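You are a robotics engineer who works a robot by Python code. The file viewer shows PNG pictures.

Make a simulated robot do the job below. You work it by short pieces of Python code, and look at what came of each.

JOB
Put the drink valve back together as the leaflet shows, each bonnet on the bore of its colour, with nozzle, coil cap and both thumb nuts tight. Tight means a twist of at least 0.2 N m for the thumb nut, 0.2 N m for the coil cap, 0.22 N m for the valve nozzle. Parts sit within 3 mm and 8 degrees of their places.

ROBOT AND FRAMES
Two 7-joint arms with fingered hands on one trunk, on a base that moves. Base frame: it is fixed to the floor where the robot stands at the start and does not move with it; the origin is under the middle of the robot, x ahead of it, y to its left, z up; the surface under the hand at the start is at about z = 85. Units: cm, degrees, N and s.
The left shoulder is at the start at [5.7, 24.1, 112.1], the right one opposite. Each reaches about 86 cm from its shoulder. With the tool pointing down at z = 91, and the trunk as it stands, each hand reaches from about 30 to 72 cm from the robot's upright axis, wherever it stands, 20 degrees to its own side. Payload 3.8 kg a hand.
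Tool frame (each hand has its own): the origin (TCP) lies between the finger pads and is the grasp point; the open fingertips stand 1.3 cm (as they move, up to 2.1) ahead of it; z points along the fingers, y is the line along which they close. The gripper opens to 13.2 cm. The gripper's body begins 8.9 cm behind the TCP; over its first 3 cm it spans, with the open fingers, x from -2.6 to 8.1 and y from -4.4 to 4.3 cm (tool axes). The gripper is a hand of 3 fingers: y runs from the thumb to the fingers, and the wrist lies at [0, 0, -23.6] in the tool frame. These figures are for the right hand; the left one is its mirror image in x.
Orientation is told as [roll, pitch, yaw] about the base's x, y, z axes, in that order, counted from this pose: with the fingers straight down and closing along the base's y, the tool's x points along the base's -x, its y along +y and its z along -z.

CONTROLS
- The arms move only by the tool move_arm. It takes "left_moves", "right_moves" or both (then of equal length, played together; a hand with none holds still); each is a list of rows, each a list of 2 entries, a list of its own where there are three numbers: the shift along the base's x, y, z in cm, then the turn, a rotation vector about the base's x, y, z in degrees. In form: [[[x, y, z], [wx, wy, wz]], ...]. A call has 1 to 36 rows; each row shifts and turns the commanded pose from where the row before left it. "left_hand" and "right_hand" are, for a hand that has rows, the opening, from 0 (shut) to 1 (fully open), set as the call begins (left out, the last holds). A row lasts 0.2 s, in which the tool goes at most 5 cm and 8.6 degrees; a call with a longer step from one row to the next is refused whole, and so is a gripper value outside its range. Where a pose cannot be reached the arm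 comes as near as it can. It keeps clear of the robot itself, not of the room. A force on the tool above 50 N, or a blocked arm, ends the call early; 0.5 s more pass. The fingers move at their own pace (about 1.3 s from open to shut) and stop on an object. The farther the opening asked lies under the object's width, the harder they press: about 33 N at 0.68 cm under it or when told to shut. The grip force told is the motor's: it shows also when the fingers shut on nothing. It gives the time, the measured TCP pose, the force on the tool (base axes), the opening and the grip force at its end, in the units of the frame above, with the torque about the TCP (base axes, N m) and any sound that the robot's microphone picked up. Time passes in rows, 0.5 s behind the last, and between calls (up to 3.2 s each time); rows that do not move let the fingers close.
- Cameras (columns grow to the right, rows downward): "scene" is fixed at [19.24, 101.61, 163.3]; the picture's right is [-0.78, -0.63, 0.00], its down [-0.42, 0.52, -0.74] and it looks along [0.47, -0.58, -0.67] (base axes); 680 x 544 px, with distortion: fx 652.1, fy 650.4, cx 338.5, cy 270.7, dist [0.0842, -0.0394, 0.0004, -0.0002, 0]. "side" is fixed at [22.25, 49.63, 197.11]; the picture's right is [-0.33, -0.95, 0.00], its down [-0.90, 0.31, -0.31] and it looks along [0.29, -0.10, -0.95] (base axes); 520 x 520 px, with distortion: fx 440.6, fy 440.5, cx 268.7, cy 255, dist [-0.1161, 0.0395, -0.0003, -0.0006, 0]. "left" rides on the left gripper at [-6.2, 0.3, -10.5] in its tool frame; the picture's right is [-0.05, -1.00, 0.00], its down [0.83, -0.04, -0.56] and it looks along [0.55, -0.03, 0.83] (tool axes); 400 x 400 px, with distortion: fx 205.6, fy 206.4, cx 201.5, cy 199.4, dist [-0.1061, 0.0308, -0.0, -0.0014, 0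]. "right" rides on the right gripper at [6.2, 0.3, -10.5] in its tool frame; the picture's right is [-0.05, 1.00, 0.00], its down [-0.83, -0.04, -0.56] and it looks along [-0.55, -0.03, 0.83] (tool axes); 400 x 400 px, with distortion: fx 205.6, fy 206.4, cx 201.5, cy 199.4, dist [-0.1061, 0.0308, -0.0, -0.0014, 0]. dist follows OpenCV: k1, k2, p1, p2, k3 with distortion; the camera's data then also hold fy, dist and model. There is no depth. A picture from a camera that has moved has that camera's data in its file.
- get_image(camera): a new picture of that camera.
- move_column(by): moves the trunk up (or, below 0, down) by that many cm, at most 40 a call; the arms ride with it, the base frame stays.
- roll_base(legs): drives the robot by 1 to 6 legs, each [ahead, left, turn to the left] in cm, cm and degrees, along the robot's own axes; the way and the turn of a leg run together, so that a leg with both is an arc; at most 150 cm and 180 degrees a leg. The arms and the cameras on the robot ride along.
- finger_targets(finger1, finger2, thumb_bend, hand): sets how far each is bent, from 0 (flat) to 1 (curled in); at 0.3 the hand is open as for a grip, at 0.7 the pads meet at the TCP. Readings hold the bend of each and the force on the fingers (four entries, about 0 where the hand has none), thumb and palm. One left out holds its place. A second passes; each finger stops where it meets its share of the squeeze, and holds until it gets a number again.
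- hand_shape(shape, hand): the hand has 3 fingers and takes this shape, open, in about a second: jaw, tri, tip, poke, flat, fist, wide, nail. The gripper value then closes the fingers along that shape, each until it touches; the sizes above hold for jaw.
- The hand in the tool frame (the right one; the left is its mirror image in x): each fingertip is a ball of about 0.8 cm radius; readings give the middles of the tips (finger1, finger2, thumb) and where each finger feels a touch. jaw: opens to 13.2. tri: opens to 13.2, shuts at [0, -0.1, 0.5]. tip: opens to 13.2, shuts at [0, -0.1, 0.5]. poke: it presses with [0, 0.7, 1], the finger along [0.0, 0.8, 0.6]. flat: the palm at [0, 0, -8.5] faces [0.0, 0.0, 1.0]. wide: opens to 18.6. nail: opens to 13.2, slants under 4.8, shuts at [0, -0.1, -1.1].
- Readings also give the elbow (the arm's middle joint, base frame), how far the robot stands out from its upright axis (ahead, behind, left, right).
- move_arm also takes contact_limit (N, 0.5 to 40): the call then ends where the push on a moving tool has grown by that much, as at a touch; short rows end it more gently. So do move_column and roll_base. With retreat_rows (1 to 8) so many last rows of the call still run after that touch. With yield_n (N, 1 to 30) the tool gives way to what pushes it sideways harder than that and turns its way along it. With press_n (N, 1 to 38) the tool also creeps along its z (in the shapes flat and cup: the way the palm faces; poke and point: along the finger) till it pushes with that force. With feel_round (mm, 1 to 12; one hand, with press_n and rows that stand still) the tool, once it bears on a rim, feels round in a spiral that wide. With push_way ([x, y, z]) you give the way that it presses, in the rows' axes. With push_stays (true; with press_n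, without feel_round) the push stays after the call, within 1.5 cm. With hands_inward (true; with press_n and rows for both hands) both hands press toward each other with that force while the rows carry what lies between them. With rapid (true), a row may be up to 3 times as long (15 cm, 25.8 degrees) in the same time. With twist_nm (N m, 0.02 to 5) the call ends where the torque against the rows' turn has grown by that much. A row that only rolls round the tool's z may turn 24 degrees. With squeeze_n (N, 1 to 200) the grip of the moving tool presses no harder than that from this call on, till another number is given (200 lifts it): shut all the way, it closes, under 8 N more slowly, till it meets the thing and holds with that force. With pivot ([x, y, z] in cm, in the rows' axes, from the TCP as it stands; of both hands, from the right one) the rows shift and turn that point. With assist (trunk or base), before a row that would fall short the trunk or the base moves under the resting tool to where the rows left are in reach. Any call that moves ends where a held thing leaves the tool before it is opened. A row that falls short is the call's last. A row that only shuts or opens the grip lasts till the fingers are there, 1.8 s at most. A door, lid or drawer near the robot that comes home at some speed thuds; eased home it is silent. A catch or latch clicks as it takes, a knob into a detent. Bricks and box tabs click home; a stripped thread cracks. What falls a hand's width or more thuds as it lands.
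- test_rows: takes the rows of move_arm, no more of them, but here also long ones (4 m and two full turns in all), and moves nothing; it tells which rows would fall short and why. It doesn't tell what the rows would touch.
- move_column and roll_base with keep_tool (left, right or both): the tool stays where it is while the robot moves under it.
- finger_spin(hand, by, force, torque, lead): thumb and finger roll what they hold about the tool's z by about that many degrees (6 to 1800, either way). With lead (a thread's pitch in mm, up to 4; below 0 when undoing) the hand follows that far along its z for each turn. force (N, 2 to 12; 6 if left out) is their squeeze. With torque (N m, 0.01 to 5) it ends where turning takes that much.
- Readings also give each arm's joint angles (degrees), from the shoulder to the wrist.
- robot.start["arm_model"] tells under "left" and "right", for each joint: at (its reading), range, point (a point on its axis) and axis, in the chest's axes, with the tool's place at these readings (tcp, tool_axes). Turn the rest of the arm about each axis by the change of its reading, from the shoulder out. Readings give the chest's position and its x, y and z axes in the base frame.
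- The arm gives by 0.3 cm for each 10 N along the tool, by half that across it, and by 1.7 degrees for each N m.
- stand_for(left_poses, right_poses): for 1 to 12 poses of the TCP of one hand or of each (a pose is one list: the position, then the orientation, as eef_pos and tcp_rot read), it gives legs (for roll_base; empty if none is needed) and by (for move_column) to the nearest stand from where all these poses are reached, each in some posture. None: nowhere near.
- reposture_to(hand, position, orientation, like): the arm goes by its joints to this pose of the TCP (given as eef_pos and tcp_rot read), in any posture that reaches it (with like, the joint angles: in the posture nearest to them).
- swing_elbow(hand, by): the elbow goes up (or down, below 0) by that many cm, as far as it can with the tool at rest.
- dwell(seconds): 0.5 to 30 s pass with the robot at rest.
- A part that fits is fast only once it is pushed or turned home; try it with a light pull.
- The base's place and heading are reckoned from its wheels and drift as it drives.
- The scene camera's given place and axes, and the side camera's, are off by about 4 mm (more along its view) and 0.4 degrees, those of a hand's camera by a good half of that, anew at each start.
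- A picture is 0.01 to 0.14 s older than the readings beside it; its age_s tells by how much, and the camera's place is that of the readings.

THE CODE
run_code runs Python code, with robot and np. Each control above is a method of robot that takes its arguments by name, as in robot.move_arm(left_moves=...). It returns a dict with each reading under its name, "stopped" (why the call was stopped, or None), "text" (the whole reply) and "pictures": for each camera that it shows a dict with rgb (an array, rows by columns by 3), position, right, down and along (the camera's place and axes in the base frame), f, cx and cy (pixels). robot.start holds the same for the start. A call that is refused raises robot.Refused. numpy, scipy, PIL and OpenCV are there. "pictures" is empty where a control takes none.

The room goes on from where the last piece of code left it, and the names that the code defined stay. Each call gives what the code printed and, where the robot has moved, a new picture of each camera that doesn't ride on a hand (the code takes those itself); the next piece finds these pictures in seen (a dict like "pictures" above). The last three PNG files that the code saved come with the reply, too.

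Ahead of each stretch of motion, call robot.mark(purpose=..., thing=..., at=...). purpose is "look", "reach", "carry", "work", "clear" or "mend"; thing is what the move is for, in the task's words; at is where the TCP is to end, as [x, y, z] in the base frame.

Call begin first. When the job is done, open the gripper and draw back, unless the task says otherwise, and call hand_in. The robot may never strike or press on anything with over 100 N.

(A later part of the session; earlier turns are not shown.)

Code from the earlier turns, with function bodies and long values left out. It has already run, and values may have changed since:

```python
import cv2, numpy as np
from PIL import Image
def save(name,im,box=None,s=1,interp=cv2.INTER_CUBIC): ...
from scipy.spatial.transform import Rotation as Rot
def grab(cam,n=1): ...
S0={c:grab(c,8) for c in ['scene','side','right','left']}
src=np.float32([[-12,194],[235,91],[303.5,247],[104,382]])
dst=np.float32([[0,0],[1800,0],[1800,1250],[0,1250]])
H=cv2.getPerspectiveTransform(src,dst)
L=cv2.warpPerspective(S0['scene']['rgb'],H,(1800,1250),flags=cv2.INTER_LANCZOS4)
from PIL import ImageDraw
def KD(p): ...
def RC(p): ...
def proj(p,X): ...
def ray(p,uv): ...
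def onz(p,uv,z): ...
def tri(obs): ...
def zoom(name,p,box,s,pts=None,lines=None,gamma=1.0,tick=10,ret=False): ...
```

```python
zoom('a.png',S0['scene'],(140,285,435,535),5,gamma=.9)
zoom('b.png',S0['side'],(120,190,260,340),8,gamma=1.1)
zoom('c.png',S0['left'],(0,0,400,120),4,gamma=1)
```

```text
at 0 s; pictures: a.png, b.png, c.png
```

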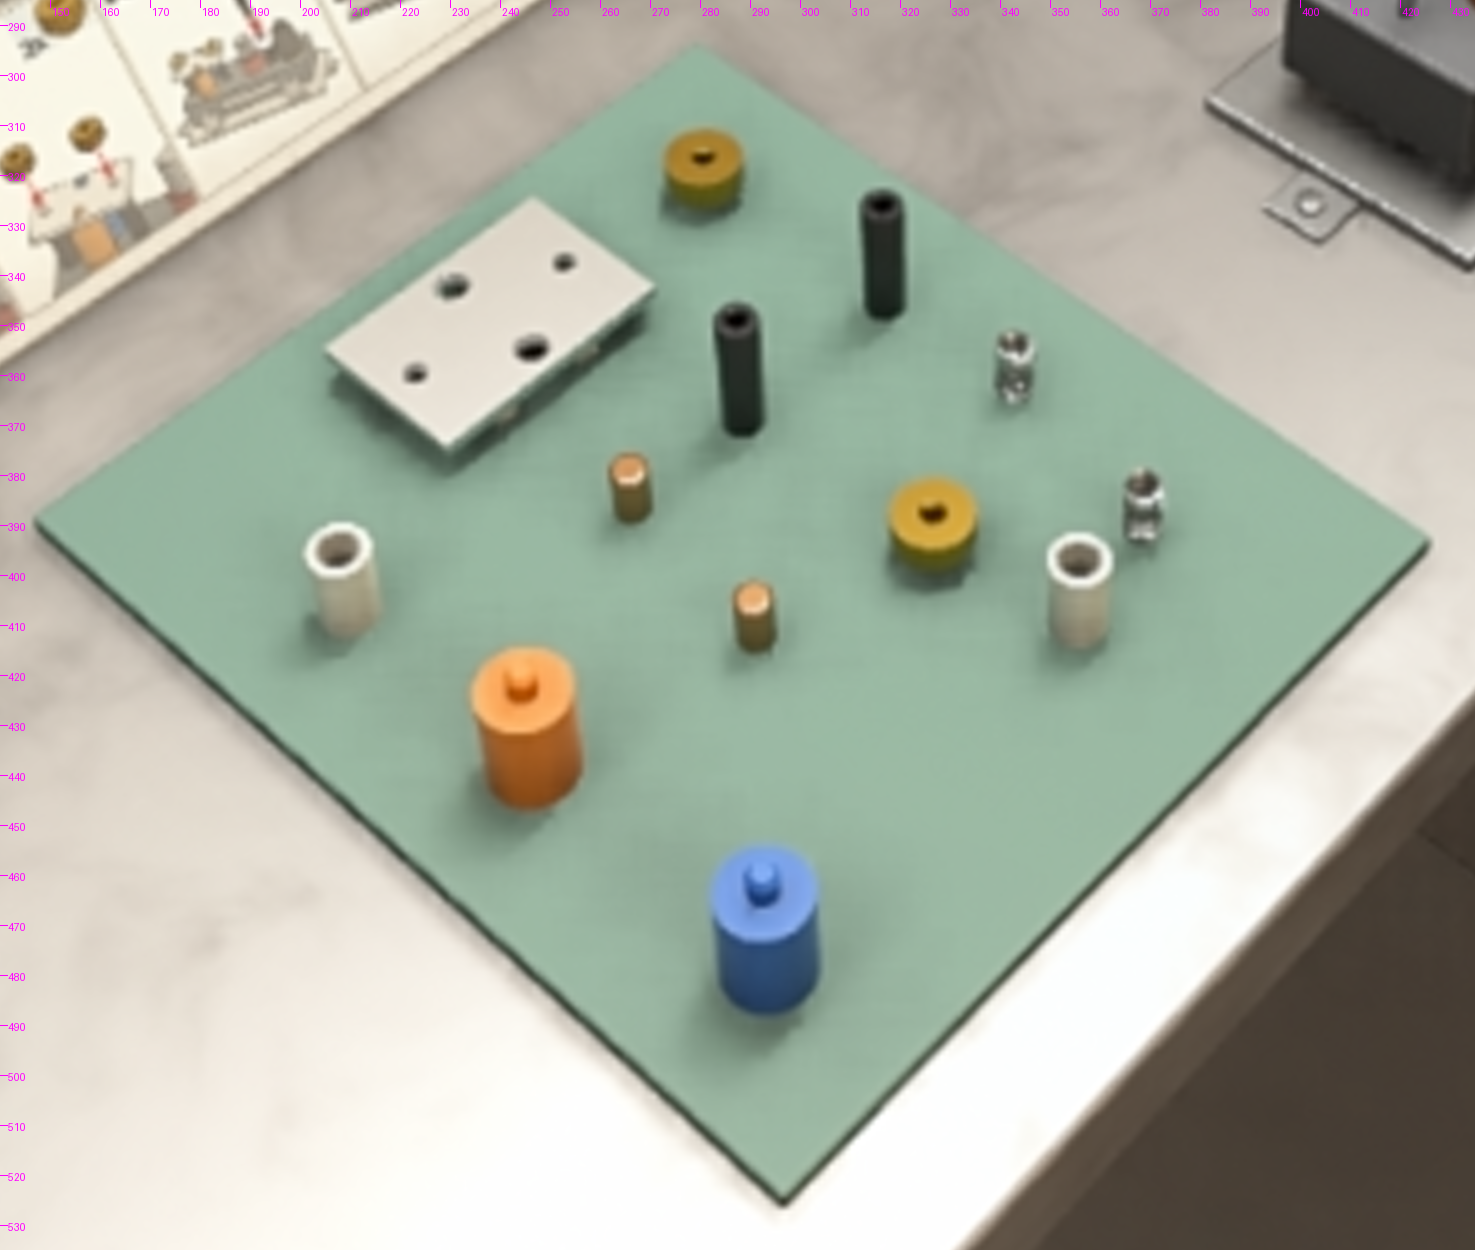

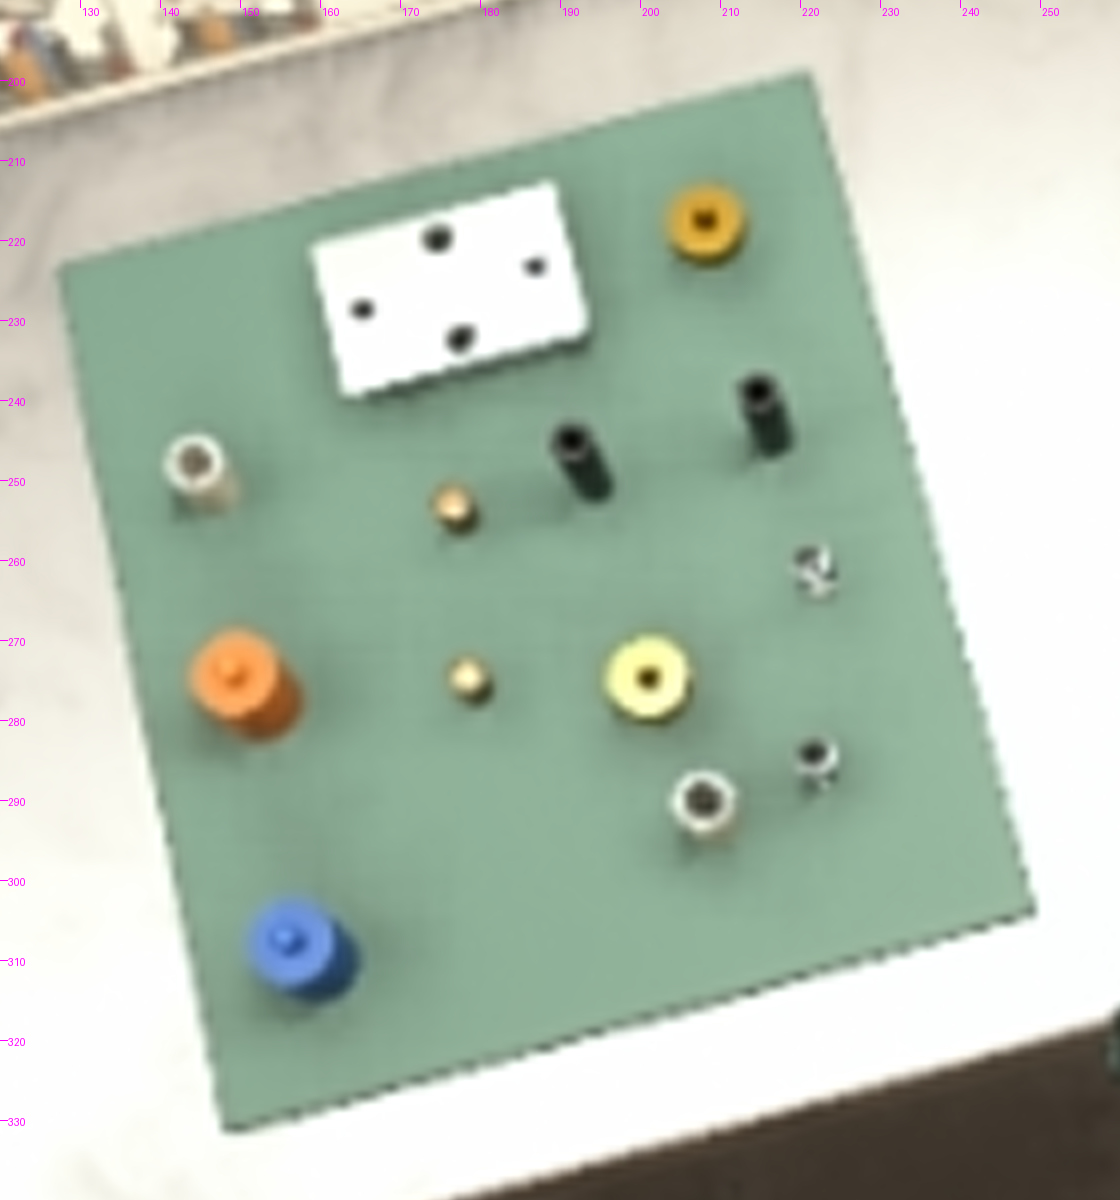

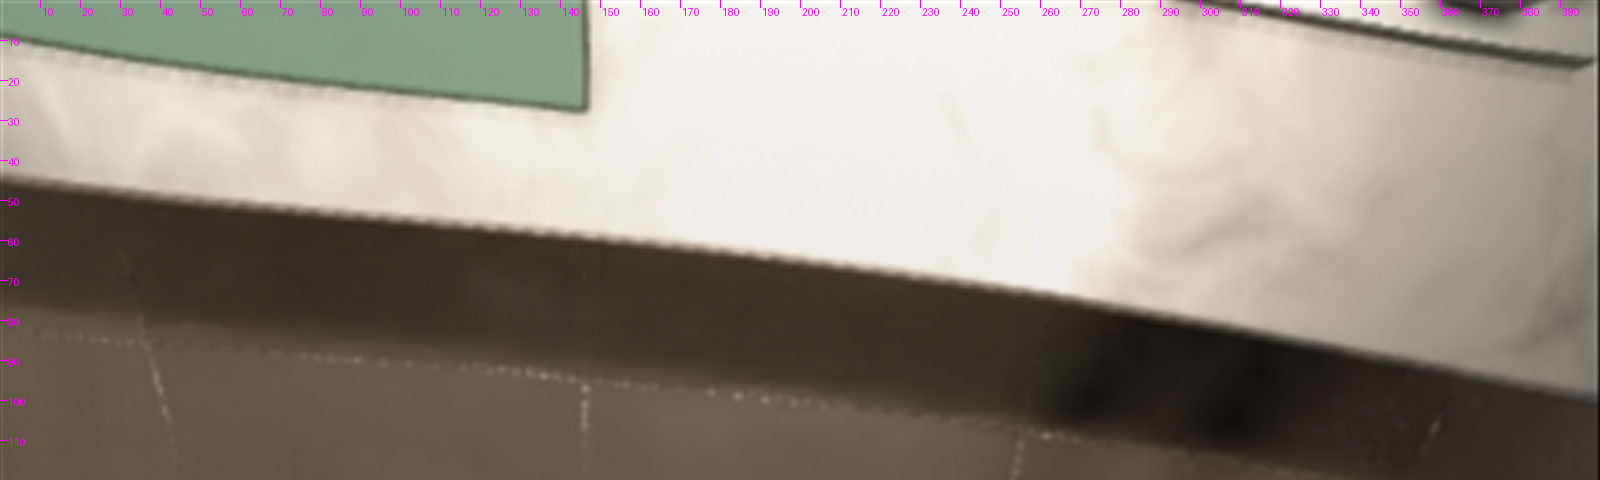

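```python
def zc(x0,y0,s): return lambda a,b:(x0+a/s,y0+b/s)
rA=zc(110,120,7); sA=zc(265,150,7); cA=zc(375,150,7); cB=zc(140,285,5); sB=zc(120,190,8); lA=zc(0,0,4)
OBS={
'coil':{'right':rA(641,649),'side':sA(874,284),'scene':cA(770,292)},
'oring':{'right':rA(680,431),'side':sA(910,489),'scene':cA(988,476)},
'nozzle':{'right':rA(415,648),'side':sA(1089,249)},
'diff':{'right':rA(412,346),'side':sA(1151,507)},
'cap':{'right':rA(238,356),'side':sA(1282,463)},
'plunger':{'right':rA(686,262),'side':sA(1005,630)},
'lever':{'right':rA(187,826),'side':sA(1289,92)},
'boss':{'right':rA(1110,496),'side':sA(612,537),'scene':cA(760,567)},
'slot':{'right':rA(1221,505),'side':sA(527,559),'scene':cA(690,612)},
'tube':{'right':rA(1361,549),'side':sA(449,553),'scene':cA(621,606)},
'bblue':{'side':sA(209,594),'scene':cA(339,826)},
'borange':{'side':sA(239,686),'scene':cA(470,898)},
'studR':{'side':sA(317,566),'scene':cA(506,634)},
'studL':{'side':sA(149,612),'scene':cA(345,762)},
'bodyFL':{'side':sA(86,592),'scene':cA(162,922)},
'bodyNL':{'scene':cA(420,1077),'side':sA(140,790)},
'bodyNR':{'scene':cA(934,624),'side':sA(704,620),'right':rA(1048,373)},
'bodyFR':{'side':sA(638,443),'right':rA(1020,576)},
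'mR_FL':{'right':rA(775,695),'side':sA(702,249),'scene':cA(521,396)},
'mR_NL':{'right':rA(813,79),'side':sA(912,794)},
'screwR':{'right':rA(919,398),'side':sA(710,566)},
'mL_FR':{'scene':cB(697,41),'side':sB(809,70)},
'mL_FL':{'scene':cB(35,518),'side':sB(57,268)},
'mL_NL':{'scene':cB(783,1198),'side':sB(224,1133)},
'mL_NR':{'scene':cB(1430,540),'side':sB(1037,912),'left':lA(586,108)},
'nutA':{'scene':cB(703,157),'side':sB(705,220)},
'nutB':{'scene':cB(933,513),'side':sB(648,677)},
'spacerA':{'scene':cB(882,205),'side':sB(758,391)},
'spacerB':{'scene':cB(736,319),'side':sB(571,440)},
'springA':{'scene':cB(1014,345),'side':sB(812,564)},
'springB':{'scene':cB(1143,483),'side':sB(815,754)},
'pistonA':{'scene':cB(629,468),'side':sB(453,502)},
'pistonB':{'scene':cB(753,597),'side':sB(467,677)},
'sleeveA':{'scene':cB(339,549),'side':sB(194,461)},
'sleeveB':{'scene':cB(1080,560),'side':sB(703,799)},
'orange':{'scene':cB(523,690),'side':sB(235,673)},
'blue':{'scene':cB(764,892),'side':sB(291,941)},
'plH1':{'scene':cB(415,373),'side':sB(362,309)},
'plH2':{'scene':cB(564,262),'side':sB(535,266)},
'plH3':{'scene':cB(453,286),'side':sB(437,238)},
'plH4':{'scene':cB(532,348),'side':sB(460,338)},
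'plC1':{'scene':cB(324,349),'side':sB(310,245)},
'plC2':{'scene':cB(533,196),'side':sB(553,180)},
'plC3':{'scene':cB(656,287),'side':sB(589,331)},
'plC4':{'scene':cB(447,446),'side':sB(345,398)},
}
from scipy.optimize import least_squares
def corr(p,c):
    R,C=RC(p); R2=R@Rot.from_rotvec(np.radians(c[3:6])).as_matrix().T
    q=dict(p); q['right'],q['down'],q['along']=R2; q['position']=C+c[:3]; return q
names=list(OBS); cams=['scene','side','right','left']
X0=np.array([tri([(S0[c],uv) for c,uv in OBS[n].items()])[0] for n in names])
def res(v):
    cs={c:corr(S0[c],v[6*i:6*i+6]) for i,c in enumerate(cams)}; X=v[24:].reshape(-1,3); r=[]
    for n,x in zip(names,X):
        for c,uv in OBS[n].items(): r+=list((proj(cs[c],x)[0]-uv)/.3)
    for i,c in enumerate(cams):
        k=1 if i<2 else .55
        r+=list(v[6*i:6*i+3]/(.35*k))+list(v[6*i+3:6*i+6]/(.3*k))
    zs=[X[names.index(n),2] for n in names if n[:2] in('mR','mL')]
    r+=list((np.array(zs)-np.mean(zs))/.03)
    return np.array(r)
o=least_squares(res,np.r_[np.zeros(24),X0.ravel()],loss='soft_l1')
print(o.x[:24].reshape(4,6))
cs={c:corr(S0[c],o.x[6*i:6*i+6]) for i,c in enumerate(cams)}
W=dict(zip(names,o.x[24:].reshape(-1,3)))
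for n,x0 in zip(names,X0): print(n.ljust(8),W[n].round(2),x0.round(2),[np.round(proj(cs[c],W[n])[0]-uv,1).tolist() for c,uv in OBS[n].items()])
```

```text
[[-0.181  0.078  0.001  0.015  0.331 -0.089]
 [ 0.082  0.175 -0.183  0.271 -0.171  0.08 ]
 [ 0.312 -0.064  0.074  0.041 -0.063 -0.157]
 [-0.202 -0.01  -0.021 -0.007  0.071  0.014]]
coil     [62.5   1.38 88.32] [62.5   1.15 88.42] [[0.2, -0.0], [0.2, -0.2], [0.0, 0.1]]
oring    [54.57  3.07 86.73] [54.52  2.85 86.91] [[-0.0, -0.1], [-0.2, -0.1], [0.1, -0.0]]
nozzle   [60.32 -6.23 90.56] [59.23 -6.06 91.92] [[0.0, -0.0], [0.0, -0.0]]
diff     [50.53 -5.32 87.62] [49.35 -4.92 89.84] [[0.0, -0.1], [0.0, -0.1]]
cap      [ 50.38 -10.88  88.02] [ 49.12 -10.15  90.52] [[-0.0, 0.0], [-0.0, 0.0]]
plunger  [47.13  3.47 90.27] [46.18  3.47 92.03] [[-0.0, 0.0], [-0.0, 0.0]]
lever    [ 61.19 -12.45  97.91] [ 60.37 -12.36  98.7 ] [[0.0, -0.0], [0.0, -0.0]]
boss     [54.89 16.36 91.66] [54.83 16.16 91.82] [[0.1, 0.2], [0.4, -0.0], [-0.0, 0.2]]
slot     [55.01 19.72 92.26] [54.92 19.55 92.42] [[0.2, 0.1], [0.6, -0.5], [0.0, 0.3]]
tube     [55.25 23.18 94.62] [55.18 22.96 94.79] [[-0.1, 0.1], [-0.0, 0.3], [-0.0, -0.1]]
bblue    [57.53 31.31 91.98] [57.94 30.6  91.53] [[-0.0, -0.0], [0.0, 0.0]]
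borange  [53.85 31.49 91.98] [54.24 30.78 91.52] [[0.0, 0.0], [-0.0, -0.0]]
studR    [55.58 28.25 96.85] [55.99 27.54 96.45] [[0.1, 0.2], [-0.1, -0.1]]
studL    [55.9  34.37 96.95] [56.29 33.71 96.56] [[0.0, 0.0], [-0.0, -0.0]]
bodyFL   [59.6  35.32 90.59] [60.   34.65 90.15] [[-0.1, -0.2], [0.1, 0.1]]
bodyNL   [52.18 35.89 90.63] [52.25 35.39 90.37] [[0.2, 0.1], [-0.2, -1.8]]
bodyNR   [51.04 14.23 90.56] [50.98 13.99 90.77] [[-0.1, -0.3], [-0.3, 0.3], [-0.2, -0.1]]
bodyFR   [58.2  13.93 91.05] [57.27 13.62 92.1 ] [[-0.0, 0.3], [-0.1, 0.2]]
mR_FL    [67.15  6.32 85.5 ] [67.14  6.1  85.64] [[-0.1, -0.2], [-0.2, 0.2], [-0.0, -0.3]]
mR_NL    [43.36  7.6  85.5 ] [42.52  7.46 87.35] [[-0.0, 0.0], [-0.1, 0.0]]
screwR   [54.43 11.34 85.51] [53.46 11.08 86.9 ] [[-0.0, 0.0], [-0.0, 0.1]]
mL_FR    [76.5  45.82 85.51] [76.93 45.3  85.22] [[-0.0, 0.2], [0.1, -0.1]]
mL_FL    [77.96 72.66 85.5 ] [78.42 72.25 85.11] [[-0.0, -0.0], [0.0, 0.1]]
mL_NL    [47.18 74.42 85.5 ] [47.54 74.   84.89] [[-0.0, -0.0], [0.1, 0.1]]
mL_NR    [45.67 47.65 85.5 ] [45.86 47.37 85.57] [[-0.0, -0.1], [-0.1, 0.1], [0.0, 0.0]]
nutA     [71.45 50.87 87.28] [71.91 50.33 86.87] [[0.0, 0.0], [-0.0, -0.0]]
nutB     [56.68 57.15 87.3 ] [57.08 56.63 86.8 ] [[-0.0, -0.0], [0.0, 0.1]]
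spacerA  [63.82 50.91 90.23] [64.25 50.36 89.81] [[0.0, 0.0], [-0.0, -0.0]]
spacerB  [64.18 57.11 90.28] [64.59 56.6  89.87] [[0.0, 0.0], [-0.0, -0.0]]
springA  [58.57 51.01 87.68] [58.95 50.44 87.2 ] [[0.1, 0.1], [-0.1, -0.2]]
springB  [52.4  52.78 87.77] [52.76 52.22 87.25] [[0.1, 0.0], [-0.1, -0.1]]
pistonA  [64.47 61.58 87.52] [64.89 61.1  87.07] [[0.0, 0.0], [-0.0, -0.0]]
pistonB  [58.58 62.73 87.58] [58.96 62.24 87.1 ] [[0.1, 0.1], [-0.1, -0.2]]
sleeveA  [68.23 69.23 88.51] [68.66 68.81 88.11] [[-0.0, -0.0], [0.1, 0.1]]
sleeveB  [51.85 56.54 88.53] [52.24 56.   88.01] [[-0.1, -0.1], [0.1, 0.2]]
orange   [60.56 69.6  89.14] [60.95 69.17 88.69] [[-0.0, -0.0], [0.0, 0.0]]
blue     [51.51 70.07 89.19] [51.88 69.64 88.66] [[-0.0, -0.0], [0.0, 0.1]]
plH1     [72.24 62.76 87.06] [72.69 62.29 86.67] [[-0.0, -0.0], [0.1, 0.1]]
plH2     [71.84 56.8  87.12] [72.28 56.29 86.72] [[0.1, 0.0], [-0.1, -0.1]]
plH3     [73.82 59.66 87.13] [74.3  59.18 86.75] [[-0.1, -0.1], [0.1, 0.2]]
plH4     [70.16 59.89 87.11] [70.6  59.4  86.69] [[0.0, 0.0], [-0.0, -0.1]]
plC1     [75.03 63.84 87.11] [75.51 63.39 86.73] [[-0.1, -0.1], [0.1, 0.2]]
plC2     [74.65 55.36 87.04] [75.13 54.85 86.65] [[-0.1, -0.0], [0.1, 0.1]]
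plC3     [68.99 55.7  87.02] [69.43 55.19 86.6 ] [[0.0, 0.0], [-0.0, -0.0]]
plC4     [69.41 64.13 87.14] [69.81 63.66 86.73] [[0.1, 0.1], [-0.2, -0.2]]
at 0 s; pictures: none, as the robot has not moved
```

```python
AM=robot.start['arm_model']
R0=np.diag([-1.,1,-1])
def Rtool(rpy): return Rot.from_euler('xyz',rpy,degrees=True).as_matrix()@R0
def fk_chest(hand,q):
    m=AM[hand]; R=np.eye(3); t=np.zeros(3); pts=[];axs=[]
    for i in range(7):
        a=np.array(m['axis'][i]);a=a/np.linalg.norm(a); p=np.array(m['point'][i])
        pts.append(R@p+t); axs.append(R@a)
        Ri=Rot.from_rotvec(a*np.radians(q[i]-m['at'][i])).as_matrix()
        t=R@(p-Ri@p)+t; R=R@Ri
    return R@np.array(m['tcp'])+t, R@np.array(m['tool_axes']).T, np.array(pts),np.array(axs)
def fk(hand,q,cp,ca):
    p,R,pts,axs=fk_chest(hand,q); A=np.array(ca).T
    return A@p+cp, A@R, pts@A.T+cp
st=robot.start
for h in ['left','right']:
    p,R,pts=fk(h,st[h+'_joint angles'],np.array(st['chest position']),st['chest axes']); print(p,R.round(2).tolist(),pts.round(1).tolist())
LP=[[68.2,69.2,88,0,0,0],[72,59.8,87,0,0,0],[51.5,70,88,0,0,0],[71.5,50.9,87,0,0,0],[55.6,28.2,103,0,0,0],[53.8,31.5,94,0,0,0]]
RP=[[61.2,-12.4,102,0,0,0],[62.5,1.4,87,0,0,0],[47,3.5,89,0,0,0],[55.2,23.2,103,0,0,0],[55,19.7,107,0,0,0],[54.9,16.4,91,0,0,0]]
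r=robot.stand_for(left_poses=LP,right_poses=RP); print(r['text'])
r=robot.stand_for(right_poses=RP); print(r['text'])
r=robot.stand_for(left_poses=LP); print(r['text'])
save('a.png',S0['side']['rgb'],(240,240,520,520),4)
save('b.png',S0['left']['rgb'],(180,100,400,400),4)
```

```text
[ 35.01   39.304 110.923] [[-1.0, 0.0, -0.0], [0.0, 1.0, 0.0], [0.0, 0.0, -1.0]] [[4.2, 17.4, 112.1], [5.7, 24.1, 112.1], [6.1, 33.0, 116.0], [9.8, 53.0, 126.1], [18.6, 50.2, 129.9], [35.0, 39.3, 134.6], [35.0, 39.3, 129.1]]
[ 37.081   2.695 118.807] [[-1.0, -0.0, 0.0], [-0.0, 1.0, -0.0], [-0.0, -0.0, -1.0]] [[4.2, -17.4, 112.1], [6.6, -23.2, 114.9], [14.7, -24.7, 120.0], [33.6, -25.3, 132.7], [36.4, -16.7, 136.8], [37.1, 2.7, 142.4], [37.1, 2.7, 136.9]]
legs: [[15.0, 22.5, 0.0], [0.0, 0.0, -15.0]]
by: 0.0
legs: [[15.0, 15.0, 0.0]]
by: 0.0
legs: [[22.5, 15.0, 0.0]]
by: 0.0
at 0 s; pictures: scene, side, a.png, b.png
```

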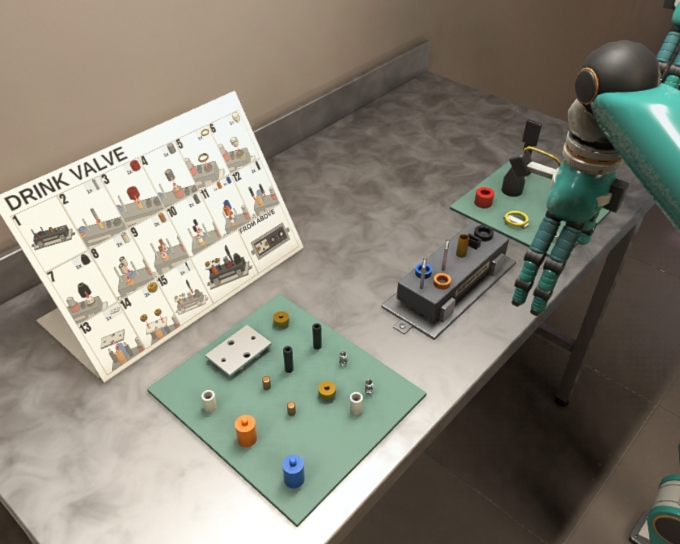

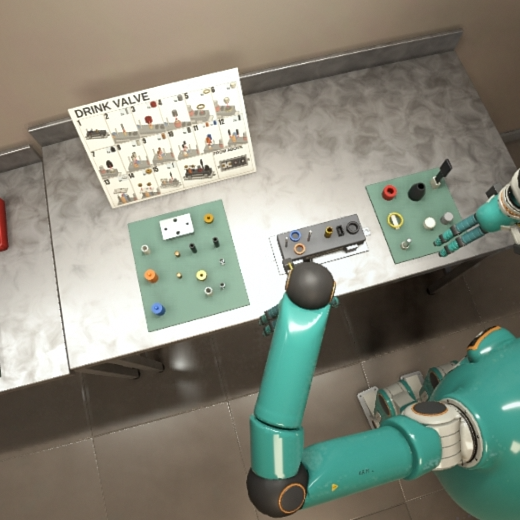

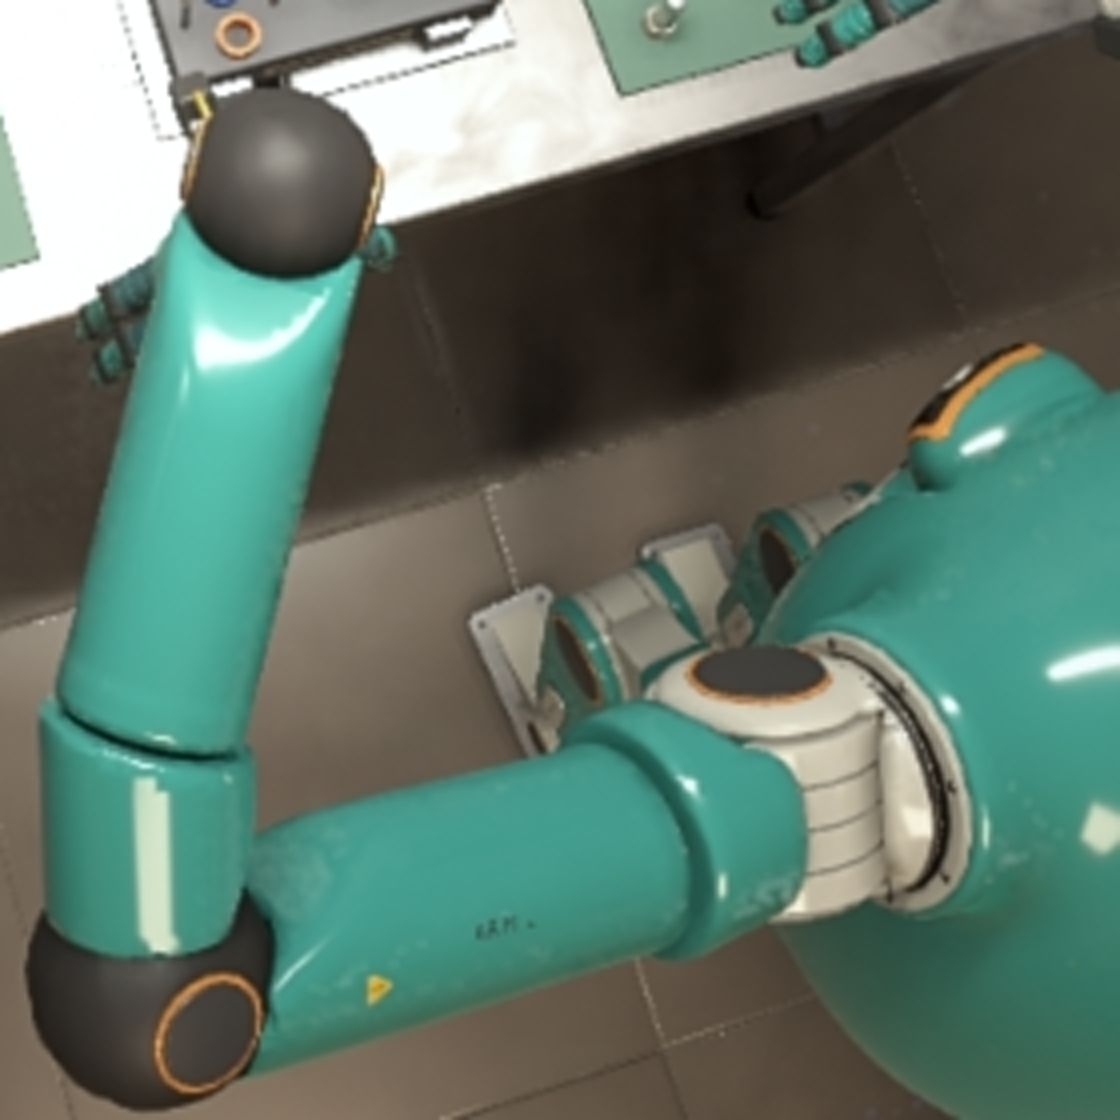

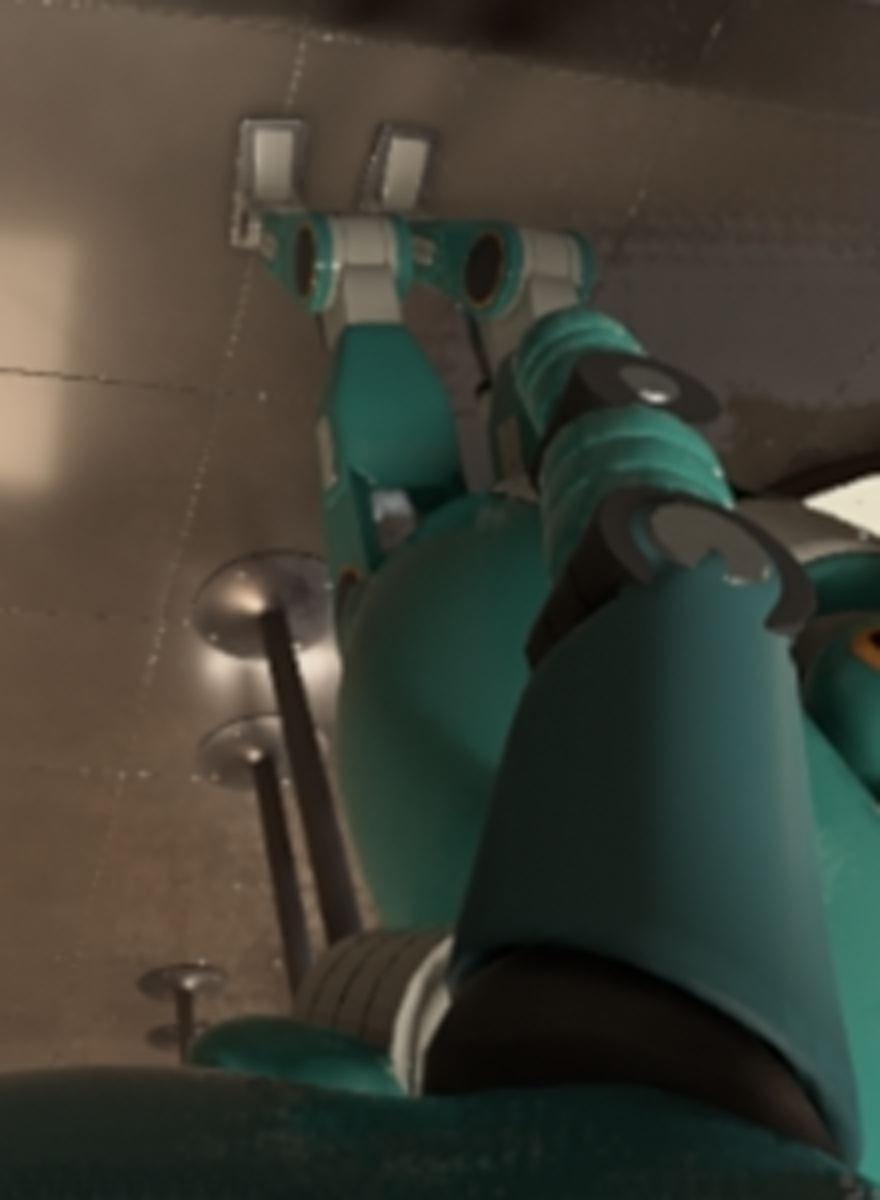

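```python
def ik(hand,pos,R,q0,cp,ca,wm=1.0):
    rg=np.array(AM[hand]['range']); mid=rg.mean(1); half=(rg[:,1]-rg[:,0])/2
    def f(q):
        p,Rr,pts=fk(hand,q,cp,ca)
        return np.r_[(p-pos)*10,Rot.from_matrix(Rr@R.T).as_rotvec()*300,wm*((q-mid)/half)**5*2]
    o=least_squares(f,np.clip(q0,rg[:,0]+.1,rg[:,1]-.1),bounds=(rg[:,0],rg[:,1]),max_nfev=60)
    e=f(o.x); return o.x,np.linalg.norm(e[:3])/10,np.degrees(np.linalg.norm(e[3:6])/300),np.minimum(o.x-rg[:,0],rg[:,1]-o.x)
cp0=np.array(st['chest position']);ca0=st['chest axes']
for b in [(10,24),(12,24),(14,26),(12,28)]:
    print('stand',b)
    for h,PP in(('left',LP),('right',RP)):
        for p in PP:
            q,e,er,m=ik(h,np.array(p[:3]),Rtool([0,0,0]),np.array(st[h+'_joint angles']),cp0+[b[0],b[1],0],ca0)
            print(' ',h,p[:3],q.round(0),round(e,2),round(er,1),'margin',m.min().round(0),m.argmin()+1)
for uv in [(433,402),(445,380),(467,362),(468,345),(490,330)]:
    print(uv,[onz(cs['side'],uv,z).round(0).tolist() for z in(85,100,115,130)])
for uv in [(265,270),(268,245),(280,230),(300,224),(275,320)]:
    print(uv,[onz(cs['left'],uv,z).round(0).tolist() for z in(80,85,90,100,110)])
print(onz(cs['side'],(300,318),85),onz(cs['side'],(130,358),85),onz(cs['side'],(470,259),85))
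```

```text
stand (10, 24)
  left [68.2, 69.2, 88] [ 90.  74. -72.  64. -84.  84. -80.] 0.0 0.0 margin 31.0 6
  left [72, 59.8, 87] [ 97.  63. -79.  61. -83.  82. -71.] 0.0 0.0 margin 33.0 6
  left [51.5, 70, 88] [ 56. 103. -46. 107. -81.  76. -67.] 0.0 0.0 margin 37.0 4
  left [71.5, 50.9, 87] [106.  58. -92.  68. -77.  77. -59.] 0.0 0.0 margin 38.0 6
  left [55.6, 28.2, 103] [-49. 147.  90. 110. -66.  75. -22.] 7.5 11.0 margin 0.0 2
  left [53.8, 31.5, 94] [-60. 147.  90. 115. -76.  71. -19.] 5.75 8.2 margin 0.0 2
  right [61.2, -12.4, 102] [124.  86. -97.  91. 110. -89. -60.] 0.0 0.0 margin 26.0 6
  right [62.5, 1.4, 87] [105.  67. -89.  97.  97. -75. -39.] 0.0 0.0 margin 40.0 6
  right [47, 3.5, 89] [107.  79. -88. 133.  93. -75. -14.] 0.0 0.0 margin 11.0 4
  right [55.2, 23.2, 103] [131.  45. -87.  95. 115. -85. -14.] 0.0 0.0 margin 30.0 6
  right [55, 19.7, 107] [135.  51. -87.  97. 118. -88. -17.] 0.0 0.0 margin 27.0 6
  right [54.9, 16.4, 91] [117.  53. -90. 108. 100. -76. -12.] 0.0 0.0 margin 36.0 4
stand (12, 24)
  left [68.2, 69.2, 88] [ 88.  78. -70.  71. -84.  84. -77.] 0.0 0.0 margin 31.0 6
  left [72, 59.8, 87] [ 96.  67. -78.  69. -84.  82. -67.] 0.0 0.0 margin 33.0 6
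  left [51.5, 70, 88] [ 48. 106. -41. 111. -80.  72. -66.] 0.0 0.0 margin 33.0 4
  left [71.5, 50.9, 87] [106.  61. -92.  75. -78.  76. -55.] 0.0 0.0 margin 39.0 6
  left [55.6, 28.2, 103] [-48. 147.  90. 112. -65.  75. -20.] 6.94 10.2 margin 0.0 2
  left [53.8, 31.5, 94] [-60. 147.  90. 118. -76.  71. -16.] 5.25 7.5 margin 0.0 2
  right [61.2, -12.4, 102] [124.  89. -96.  97. 109. -89. -58.] 0.0 0.0 margin 26.0 6
  right [62.5, 1.4, 87] [105.  69. -89. 102.  96. -75. -36.] 0.0 0.0 margin 40.0 6
  right [47, 3.5, 89] [106.  80. -87. 137.  92. -75. -11.] 0.0 0.0 margin 7.0 4
  right [55.2, 23.2, 103] [131.  46. -86. 100. 115. -84. -10.] 0.0 0.0 margin 31.0 6
  right [55, 19.7, 107] [135.  52. -86. 101. 119. -88. -14.] 0.0 0.0 margin 27.0 6
  right [54.9, 16.4, 91] [117.  54. -90. 113. 100. -76.  -8.] 0.0 0.0 margin 31.0 4
stand (14, 26)
  left [68.2, 69.2, 88] [ 82.  80. -62.  80. -87.  85. -71.] 0.0 0.0 margin 30.0 6
  left [72, 59.8, 87] [ 99.  70. -84.  77. -81.  78. -62.] 0.0 0.0 margin 37.0 6
  left [51.5, 70, 88] [ 25. 108. -18. 116. -80.  71. -62.] 0.0 0.0 margin 28.0 4
  left [71.5, 50.9, 87] [106.  63. -91.  82. -79.  75. -50.] 0.0 0.0 margin 40.0 6
  left [55.6, 28.2, 103] [-46. 147.  90. 116. -64.  73. -16.] 7.62 11.1 margin 0.0 2
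  left [53.8, 31.5, 94] [-59. 147.  90. 121. -76.  69. -13.] 6.01 8.6 margin 0.0 2
  right [61.2, -12.4, 102] [123.  94. -95. 100. 109. -90. -60.] 0.0 0.0 margin 25.0 6
  right [62.5, 1.4, 87] [103.  74. -88. 107.  95. -75. -35.] 0.0 0.0 margin 37.0 4
  right [47, 3.5, 89] [ 84.  83. -62. 141.  90. -85. -12.] 0.0 0.0 margin 3.0 4
  right [55.2, 23.2, 103] [131.  50. -85. 107. 115. -84.  -7.] 0.0 0.0 margin 31.0 6
  right [55, 19.7, 107] [135.  57. -85. 108. 119. -88. -12.] 0.0 0.0 margin 27.0 6
  right [54.9, 16.4, 91] [116.  58. -90. 119.  99. -75.  -6.] 0.0 0.0 margin 25.0 4
stand (12, 28)
  left [68.2, 69.2, 88] [ 89.  77. -71.  76. -85.  84. -70.] 0.0 0.0 margin 31.0 6
  left [72, 59.8, 87] [104.  65. -91.  71. -77.  76. -63.] 0.0 0.0 margin 39.0 6
  left [51.5, 70, 88] [ 59. 104. -49. 116. -82.  74. -58.] 0.0 0.0 margin 28.0 4
  left [71.5, 50.9, 87] [107.  57. -92.  75. -78.  76. -51.] 0.0 0.0 margin 39.0 6
  left [55.6, 28.2, 103] [-47. 147.  90. 114. -65.  71. -18.] 9.3 13.4 margin 0.0 2
  left [53.8, 31.5, 94] [-59. 147.  90. 120. -76.  68. -14.] 7.66 10.8 margin 0.0 2
  right [61.2, -12.4, 102] [123.  92. -96.  93. 109. -90. -65.] 0.0 0.0 margin 25.0 6
  right [62.5, 1.4, 87] [103.  74. -88. 102.  96. -75. -41.] 0.0 0.0 margin 40.0 6
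  right [47, 3.5, 89] [ 94.  88. -75. 137.  92. -78. -18.] 0.0 0.0 margin 7.0 4
  right [55.2, 23.2, 103] [131.  52. -87. 105. 115. -84. -12.] 0.0 0.0 margin 31.0 6
  right [55, 19.7, 107] [134.  59. -87. 105. 119. -88. -16.] 0.0 0.0 margin 27.0 6
  right [54.9, 16.4, 91] [115.  61. -90. 116.  99. -76. -12.] 0.0 0.0 margin 28.0 4
(433, 402) [[7.0, 13.0, 85.0], [9.0, 18.0, 100.0], [11.0, 23.0, 115.0], [13.0, 28.0, 130.0]]
(445, 380) [[11.0, 8.0, 85.0], [13.0, 13.0, 100.0], [14.0, 19.0, 115.0], [16.0, 25.0, 130.0]]
(467, 362) [[13.0, 0.0, 85.0], [14.0, 7.0, 100.0], [16.0, 14.0, 115.0], [17.0, 20.0, 130.0]]
(468, 345) [[17.0, -2.0, 85.0], [18.0, 5.0, 100.0], [18.0, 12.0, 115.0], [19.0, 19.0, 130.0]]
(490, 330) [[19.0, -9.0, 85.0], [19.0, -1.0, 100.0], [20.0, 7.0, 115.0], [20.0, 15.0, 130.0]]
(265, 270) [[-13.0, 16.0, 80.0], [-7.0, 19.0, 85.0], [-0.0, 22.0, 90.0], [13.0, 28.0, 100.0], [26.0, 33.0, 110.0]]
(268, 245) [[-2.0, 18.0, 80.0], [4.0, 21.0, 85.0], [9.0, 23.0, 90.0], [19.0, 28.0, 100.0], [29.0, 34.0, 110.0]]
(280, 230) [[4.0, 16.0, 80.0], [9.0, 19.0, 85.0], [13.0, 22.0, 90.0], [22.0, 27.0, 100.0], [31.0, 33.0, 110.0]]
(300, 224) [[7.0, 11.0, 80.0], [11.0, 15.0, 85.0], [15.0, 18.0, 90.0], [23.0, 25.0, 100.0], [31.0, 32.0, 110.0]]
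(275, 320) [[-47.0, 3.0, 80.0], [-37.0, 8.0, 85.0], [-26.0, 12.0, 90.0], [-5.0, 21.0, 100.0], [17.0, 30.0, 110.0]]
[38.109 36.57  85.   ] [42.293 80.644 85.   ] [ 37.792 -12.763  85.   ]
at 0 s; pictures: none, as the robot has not moved
```

```python
LAST={}
def show(r,h=None):
    LAST.update({k:v for k,v in r.items() if k not in('pictures',)})
    t=r['text'].split('\n')
    skip=('trunk travel','stands out','chest axes','chest position','robot x')
    o={'left':'right_','right':'left_',None:'@@'}[h]
    print('\n'.join(l for l in t if not l.startswith(o) and not(h and l.startswith(skip))))
robot.mark(purpose='reach',thing='drink valve and its parts',at=[49,26.6,118.9])
r=robot.roll_base(legs=[[12,24,0]]); show(r)
S1={c:grab(c,6) for c in ['scene','side','right','left']}
save('a.png',np.hstack([S1['left']['rgb'],S1['right']['rgb']]),None,2)
```

```text
time_s: 3.1
left_eef_pos: [47.42, 63.16, 110.81]
left_tcp_rot: [0.0, 0.1, -0.3]
left_contact_force: [0.4, 0.4, 0.1]
left_torque: [0.02, 0.0, 0.02]
left_width: 13.18
left_grasp_force: 0.1
left_shape: jaw
left_bend: [0.3, 0.3, 0.3]
left_finger forces: [0.0, 0.0, 0.0, 0.0, 0.0, 0.0]
left_fingertips: [[-1.17, 7.41, 0.47], [1.17, 7.35, 0.51], [-0.01, -7.47, 0.41]]
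left_joint angles: [42.2, 115.1, 3.7, 111.3, -57.9, 103.4, -56.5]
left_elbow: [22.04, 76.82, 126.68]
right_eef_pos: [49.25, 26.51, 118.79]
right_tcp_rot: [-0.1, 0.0, -0.2]
right_contact_force: [0.0, 0.2, 0.3]
right_torque: [0.01, 0.01, 0.01]
right_width: 13.19
right_grasp_force: 0.1
right_shape: jaw
right_bend: [0.3, 0.3, 0.3]
right_finger forces: [0.0, 0.0, 0.0, 0.0, 0.0, 0.0]
right_fingertips: [[1.16, 7.36, 0.47], [-1.14, 7.43, 0.52], [-0.01, -7.49, 0.36]]
right_joint angles: [139.3, 39.4, -66.3, 88.5, 122.8, -106.1, -2.1]
right_elbow: [45.52, -1.34, 132.92]
trunk travel left (down, up): [-42.5, 5.7]
robot x, y, heading: [12.47, 23.92, 0.1]
stands out: [43.8, 28.0, 60.7, 31.7]
chest position: [14.64, 23.95, 112.86]
chest axes: [[0.9394, -0.0027, -0.3427], [0.0029, 1.0, -0.0001], [0.3427, -0.0009, 0.9394]]
at 3 s; pictures: scene, side, a.png
```

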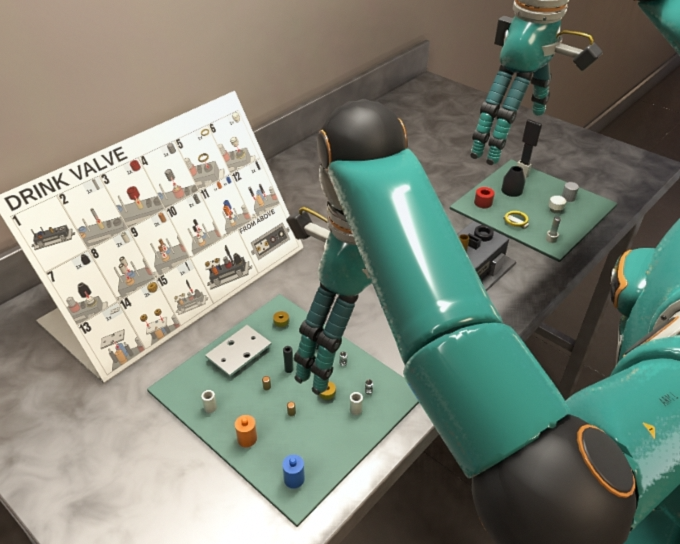

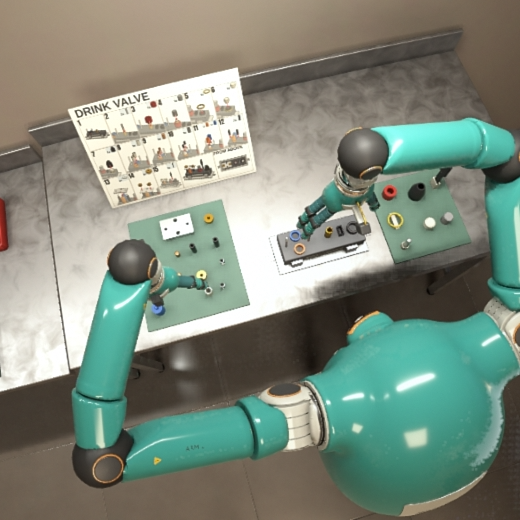

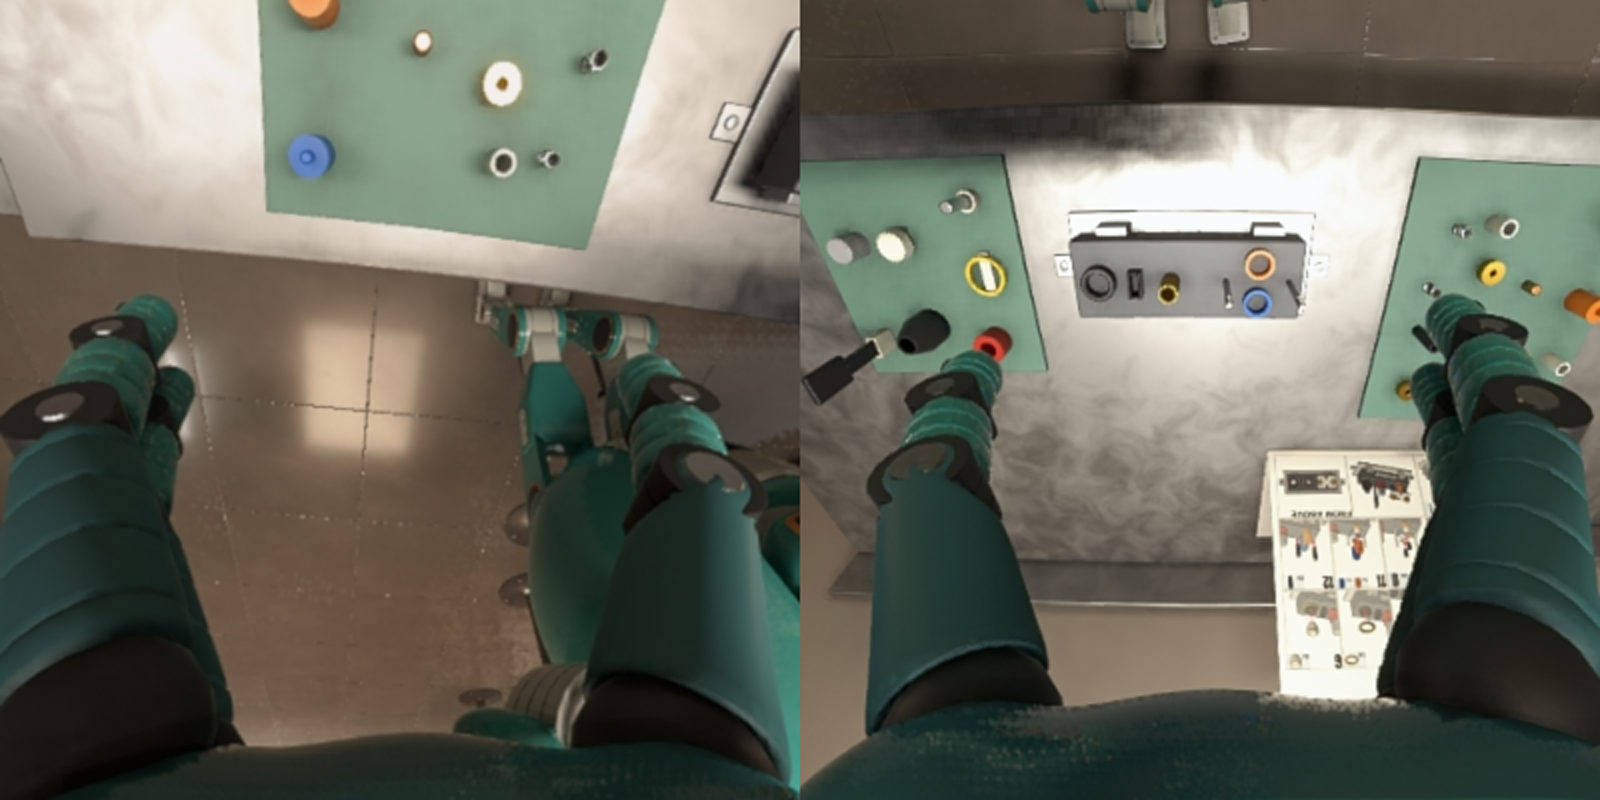

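```python
zoom('a.png',S1['right'],(0,65,280,210),6,gamma=.75)
zoom('b.png',S1['scene'],(440,110,625,270),7,gamma=.7)
zoom('c.png',S1['left'],(120,0,400,135),5.5,gamma=1)
```

```text
at 3 s; pictures: a.png, b.png, c.png
```

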